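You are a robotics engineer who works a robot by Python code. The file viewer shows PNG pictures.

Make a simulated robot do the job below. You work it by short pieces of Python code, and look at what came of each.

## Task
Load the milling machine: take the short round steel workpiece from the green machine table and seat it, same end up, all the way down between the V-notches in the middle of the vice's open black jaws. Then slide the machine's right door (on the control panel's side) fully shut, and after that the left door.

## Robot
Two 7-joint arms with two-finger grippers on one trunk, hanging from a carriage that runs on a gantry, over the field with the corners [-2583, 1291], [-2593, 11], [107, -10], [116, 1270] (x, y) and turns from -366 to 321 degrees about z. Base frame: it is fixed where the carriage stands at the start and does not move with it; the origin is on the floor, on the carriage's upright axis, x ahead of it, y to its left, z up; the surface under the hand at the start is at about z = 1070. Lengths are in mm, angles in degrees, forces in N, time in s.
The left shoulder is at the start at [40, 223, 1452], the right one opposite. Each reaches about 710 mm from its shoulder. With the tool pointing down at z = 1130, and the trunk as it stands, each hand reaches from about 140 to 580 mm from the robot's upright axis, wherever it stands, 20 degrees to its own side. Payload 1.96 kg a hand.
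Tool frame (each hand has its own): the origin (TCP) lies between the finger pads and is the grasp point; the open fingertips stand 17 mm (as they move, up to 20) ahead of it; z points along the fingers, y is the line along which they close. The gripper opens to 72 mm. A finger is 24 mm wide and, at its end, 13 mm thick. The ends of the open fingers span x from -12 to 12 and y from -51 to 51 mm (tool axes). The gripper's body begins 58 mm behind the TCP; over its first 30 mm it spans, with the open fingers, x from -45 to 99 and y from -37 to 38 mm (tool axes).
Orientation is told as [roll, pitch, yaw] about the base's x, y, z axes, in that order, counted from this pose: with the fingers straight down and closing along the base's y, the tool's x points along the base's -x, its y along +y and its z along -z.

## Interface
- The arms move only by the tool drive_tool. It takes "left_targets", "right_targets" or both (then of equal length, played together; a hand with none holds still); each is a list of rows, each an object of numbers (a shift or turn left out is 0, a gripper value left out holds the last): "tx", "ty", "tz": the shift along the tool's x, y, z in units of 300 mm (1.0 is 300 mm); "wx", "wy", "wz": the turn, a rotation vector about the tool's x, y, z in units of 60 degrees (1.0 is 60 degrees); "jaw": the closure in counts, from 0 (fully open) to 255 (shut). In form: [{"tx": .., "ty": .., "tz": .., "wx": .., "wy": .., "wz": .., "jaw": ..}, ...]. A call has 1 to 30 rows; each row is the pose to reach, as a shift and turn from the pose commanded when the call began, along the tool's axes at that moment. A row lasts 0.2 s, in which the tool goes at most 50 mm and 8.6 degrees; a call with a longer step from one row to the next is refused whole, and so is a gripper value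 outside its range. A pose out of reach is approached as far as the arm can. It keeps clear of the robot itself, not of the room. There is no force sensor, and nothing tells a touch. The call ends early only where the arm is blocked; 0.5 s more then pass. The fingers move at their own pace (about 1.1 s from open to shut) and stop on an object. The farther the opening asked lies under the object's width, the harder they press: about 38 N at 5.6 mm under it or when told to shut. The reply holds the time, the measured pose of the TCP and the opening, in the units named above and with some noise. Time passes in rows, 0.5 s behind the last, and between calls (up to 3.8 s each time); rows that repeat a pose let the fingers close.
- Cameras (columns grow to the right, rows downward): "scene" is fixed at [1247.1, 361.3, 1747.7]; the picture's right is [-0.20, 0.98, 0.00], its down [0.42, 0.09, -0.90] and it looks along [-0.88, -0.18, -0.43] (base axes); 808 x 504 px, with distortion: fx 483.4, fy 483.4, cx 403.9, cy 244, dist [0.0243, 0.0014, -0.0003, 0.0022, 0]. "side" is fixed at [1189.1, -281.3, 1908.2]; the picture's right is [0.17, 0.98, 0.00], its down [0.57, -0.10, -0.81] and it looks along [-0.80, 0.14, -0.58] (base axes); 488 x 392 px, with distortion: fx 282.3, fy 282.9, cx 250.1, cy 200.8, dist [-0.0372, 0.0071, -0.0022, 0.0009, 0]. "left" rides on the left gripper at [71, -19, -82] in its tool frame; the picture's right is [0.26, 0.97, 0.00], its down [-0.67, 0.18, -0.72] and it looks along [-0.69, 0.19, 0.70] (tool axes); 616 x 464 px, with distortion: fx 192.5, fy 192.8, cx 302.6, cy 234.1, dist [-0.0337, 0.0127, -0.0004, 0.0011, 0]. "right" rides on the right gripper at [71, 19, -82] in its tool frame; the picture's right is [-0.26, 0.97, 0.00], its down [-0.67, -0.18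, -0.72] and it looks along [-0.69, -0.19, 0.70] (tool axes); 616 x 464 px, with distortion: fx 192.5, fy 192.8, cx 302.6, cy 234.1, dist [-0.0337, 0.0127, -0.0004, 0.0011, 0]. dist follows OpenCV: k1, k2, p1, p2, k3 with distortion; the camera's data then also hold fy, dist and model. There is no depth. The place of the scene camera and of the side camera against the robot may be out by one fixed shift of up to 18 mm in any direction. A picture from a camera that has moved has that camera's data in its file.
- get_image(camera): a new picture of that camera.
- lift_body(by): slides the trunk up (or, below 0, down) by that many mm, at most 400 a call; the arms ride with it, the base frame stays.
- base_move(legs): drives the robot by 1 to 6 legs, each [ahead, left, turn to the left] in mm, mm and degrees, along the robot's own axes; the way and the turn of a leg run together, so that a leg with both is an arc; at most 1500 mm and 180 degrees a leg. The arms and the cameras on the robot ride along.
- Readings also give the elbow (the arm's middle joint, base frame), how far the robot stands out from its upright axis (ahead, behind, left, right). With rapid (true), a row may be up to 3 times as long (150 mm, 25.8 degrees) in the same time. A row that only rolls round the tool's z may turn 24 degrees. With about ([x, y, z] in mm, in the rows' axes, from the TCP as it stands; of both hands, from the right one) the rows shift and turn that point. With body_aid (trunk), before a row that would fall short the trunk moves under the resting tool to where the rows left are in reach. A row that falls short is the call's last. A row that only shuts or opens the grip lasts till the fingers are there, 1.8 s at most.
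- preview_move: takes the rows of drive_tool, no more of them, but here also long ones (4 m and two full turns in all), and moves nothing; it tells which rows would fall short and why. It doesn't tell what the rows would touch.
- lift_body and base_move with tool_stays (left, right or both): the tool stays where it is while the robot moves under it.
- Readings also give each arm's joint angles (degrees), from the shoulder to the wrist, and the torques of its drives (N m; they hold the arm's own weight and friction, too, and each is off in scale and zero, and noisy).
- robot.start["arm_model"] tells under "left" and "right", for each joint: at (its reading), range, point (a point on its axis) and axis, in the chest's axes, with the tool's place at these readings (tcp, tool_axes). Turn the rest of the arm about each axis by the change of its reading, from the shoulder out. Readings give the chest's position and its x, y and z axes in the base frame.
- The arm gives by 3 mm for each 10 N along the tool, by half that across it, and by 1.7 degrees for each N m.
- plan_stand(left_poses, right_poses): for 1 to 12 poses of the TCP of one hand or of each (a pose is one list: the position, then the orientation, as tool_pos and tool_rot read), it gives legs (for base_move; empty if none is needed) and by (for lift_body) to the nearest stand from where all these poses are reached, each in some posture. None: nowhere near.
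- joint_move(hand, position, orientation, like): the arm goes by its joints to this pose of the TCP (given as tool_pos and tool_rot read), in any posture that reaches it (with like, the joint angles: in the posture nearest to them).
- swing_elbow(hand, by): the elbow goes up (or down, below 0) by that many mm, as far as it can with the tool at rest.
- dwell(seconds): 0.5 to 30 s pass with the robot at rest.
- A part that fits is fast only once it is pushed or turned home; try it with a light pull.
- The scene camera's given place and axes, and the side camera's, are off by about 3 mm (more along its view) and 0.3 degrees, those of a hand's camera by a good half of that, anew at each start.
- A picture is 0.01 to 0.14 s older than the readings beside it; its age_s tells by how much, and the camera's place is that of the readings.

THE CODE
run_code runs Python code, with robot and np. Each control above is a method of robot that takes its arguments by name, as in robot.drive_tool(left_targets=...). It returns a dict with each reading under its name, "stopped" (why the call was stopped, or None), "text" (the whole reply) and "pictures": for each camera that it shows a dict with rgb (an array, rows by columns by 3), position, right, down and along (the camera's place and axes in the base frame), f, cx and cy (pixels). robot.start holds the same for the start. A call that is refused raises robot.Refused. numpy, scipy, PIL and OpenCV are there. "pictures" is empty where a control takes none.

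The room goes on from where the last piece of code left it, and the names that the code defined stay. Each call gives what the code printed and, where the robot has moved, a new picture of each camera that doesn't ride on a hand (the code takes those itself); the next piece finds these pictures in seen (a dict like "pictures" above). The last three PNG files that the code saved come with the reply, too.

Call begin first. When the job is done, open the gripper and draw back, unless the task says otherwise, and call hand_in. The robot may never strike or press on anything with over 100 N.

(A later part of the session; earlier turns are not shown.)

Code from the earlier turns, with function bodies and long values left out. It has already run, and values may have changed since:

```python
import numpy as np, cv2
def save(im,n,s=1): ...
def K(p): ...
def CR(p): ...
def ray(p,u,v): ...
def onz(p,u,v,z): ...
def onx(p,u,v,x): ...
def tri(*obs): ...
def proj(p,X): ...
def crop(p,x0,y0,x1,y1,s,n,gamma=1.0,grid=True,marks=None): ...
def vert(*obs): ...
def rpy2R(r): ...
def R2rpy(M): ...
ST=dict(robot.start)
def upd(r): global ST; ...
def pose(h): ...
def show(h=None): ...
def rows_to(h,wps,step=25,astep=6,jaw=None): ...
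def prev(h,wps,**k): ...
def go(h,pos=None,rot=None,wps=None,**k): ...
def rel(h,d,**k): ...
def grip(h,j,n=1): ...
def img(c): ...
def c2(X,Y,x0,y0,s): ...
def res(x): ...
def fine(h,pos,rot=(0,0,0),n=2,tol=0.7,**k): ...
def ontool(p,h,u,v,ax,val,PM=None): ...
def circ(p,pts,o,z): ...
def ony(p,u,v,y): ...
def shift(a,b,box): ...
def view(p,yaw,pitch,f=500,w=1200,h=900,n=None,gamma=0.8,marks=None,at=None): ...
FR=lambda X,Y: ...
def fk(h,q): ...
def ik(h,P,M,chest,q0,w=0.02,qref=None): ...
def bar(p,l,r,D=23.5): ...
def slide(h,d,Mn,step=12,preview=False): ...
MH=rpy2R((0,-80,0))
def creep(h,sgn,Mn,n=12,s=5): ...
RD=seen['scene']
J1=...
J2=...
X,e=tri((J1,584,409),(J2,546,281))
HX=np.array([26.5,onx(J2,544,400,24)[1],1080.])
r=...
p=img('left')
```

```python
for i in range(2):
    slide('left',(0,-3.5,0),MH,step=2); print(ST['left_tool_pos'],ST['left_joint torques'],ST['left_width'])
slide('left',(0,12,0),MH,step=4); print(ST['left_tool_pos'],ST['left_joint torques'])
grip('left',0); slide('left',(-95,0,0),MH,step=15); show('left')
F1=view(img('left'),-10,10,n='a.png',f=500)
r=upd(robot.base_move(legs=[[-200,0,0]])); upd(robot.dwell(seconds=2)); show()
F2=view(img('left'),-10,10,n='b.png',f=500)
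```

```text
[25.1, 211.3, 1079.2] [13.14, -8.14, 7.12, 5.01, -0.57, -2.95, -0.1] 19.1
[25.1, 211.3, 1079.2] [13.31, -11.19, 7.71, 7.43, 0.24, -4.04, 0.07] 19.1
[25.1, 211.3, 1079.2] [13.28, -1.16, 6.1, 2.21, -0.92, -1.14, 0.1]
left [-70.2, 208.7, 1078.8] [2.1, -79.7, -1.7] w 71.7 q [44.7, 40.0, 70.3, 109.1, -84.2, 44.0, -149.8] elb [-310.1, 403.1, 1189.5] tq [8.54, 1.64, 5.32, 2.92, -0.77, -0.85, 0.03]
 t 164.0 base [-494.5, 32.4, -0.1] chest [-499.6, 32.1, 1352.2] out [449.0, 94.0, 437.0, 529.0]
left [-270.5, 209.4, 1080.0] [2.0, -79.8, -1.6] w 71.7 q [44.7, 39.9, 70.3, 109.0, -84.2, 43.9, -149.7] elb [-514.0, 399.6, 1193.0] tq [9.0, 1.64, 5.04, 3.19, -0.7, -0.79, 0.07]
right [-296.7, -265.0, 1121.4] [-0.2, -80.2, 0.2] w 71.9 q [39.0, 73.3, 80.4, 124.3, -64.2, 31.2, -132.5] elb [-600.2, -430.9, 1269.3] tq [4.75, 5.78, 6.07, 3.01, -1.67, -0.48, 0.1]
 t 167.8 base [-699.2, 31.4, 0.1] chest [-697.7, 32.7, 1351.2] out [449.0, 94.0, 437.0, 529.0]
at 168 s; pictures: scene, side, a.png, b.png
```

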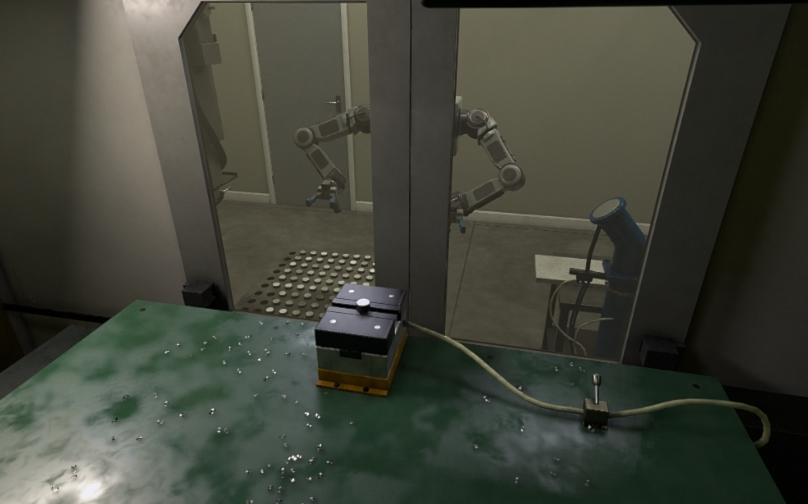

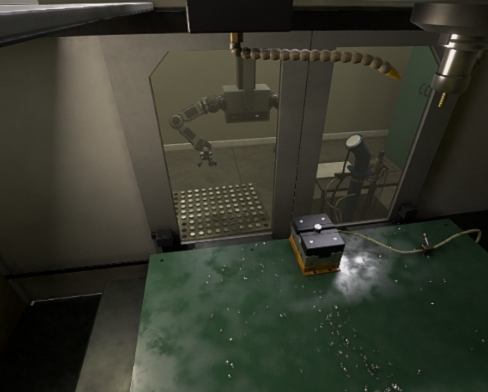

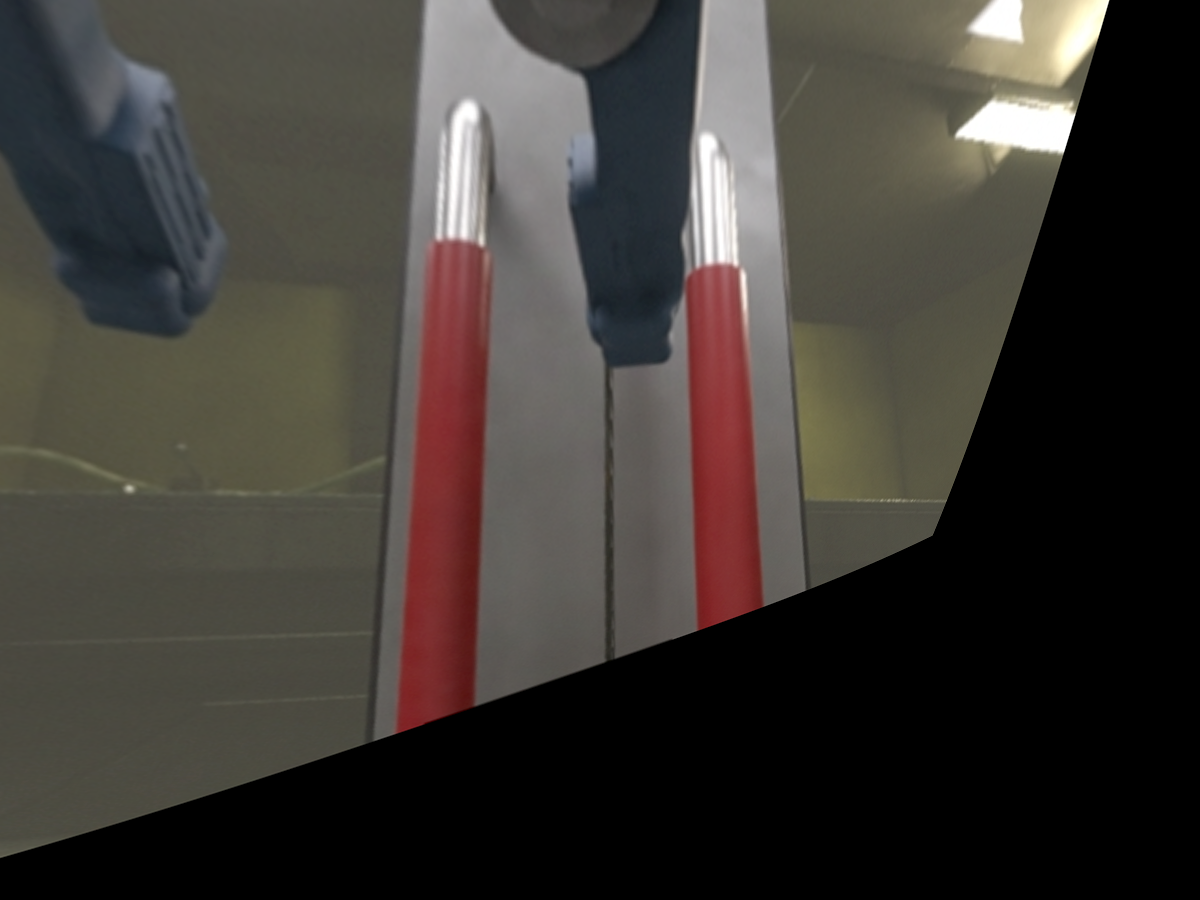

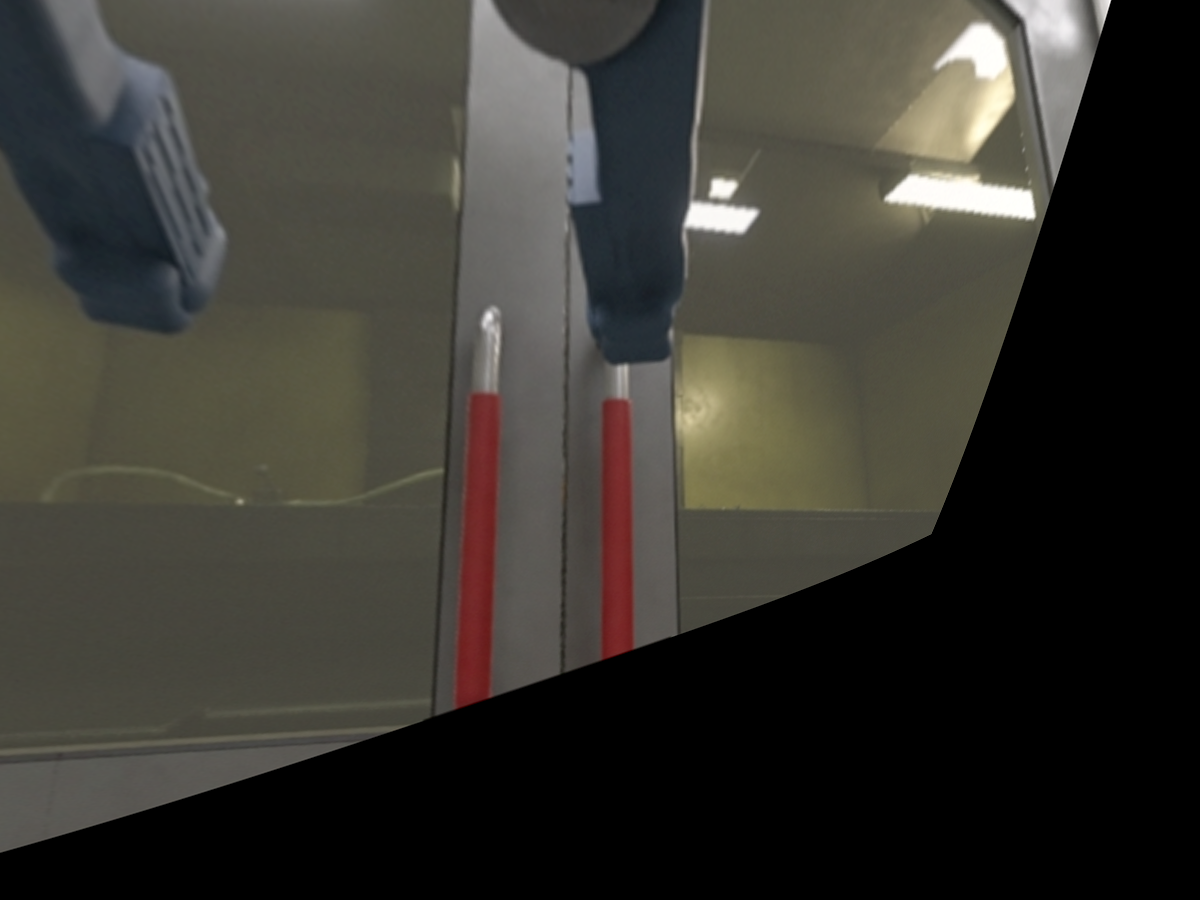

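```python
s=img('scene'); crop(s,300,230,460,400,6,'a.png',0.6)
print('right door vs. when first shut',shift(RD,s,(355,60,390,100)),shift(RD,s,(170,15,210,60)))
```

```text
right door vs. when first shut (-0.125, -1.0, 0.99) (0.125, -0.125, 0.99)
at 168 s; pictures: a.png
```

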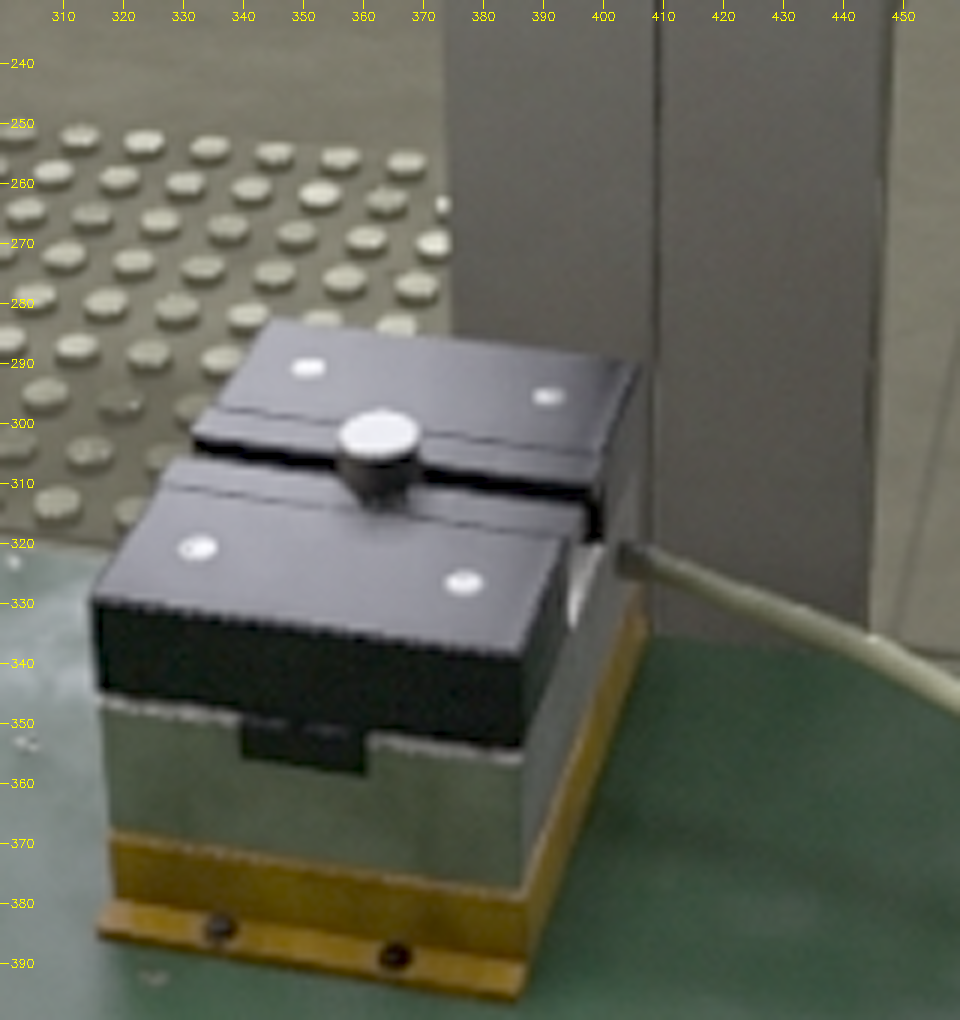

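Request:
hand_in()

```text
Handed in.
```

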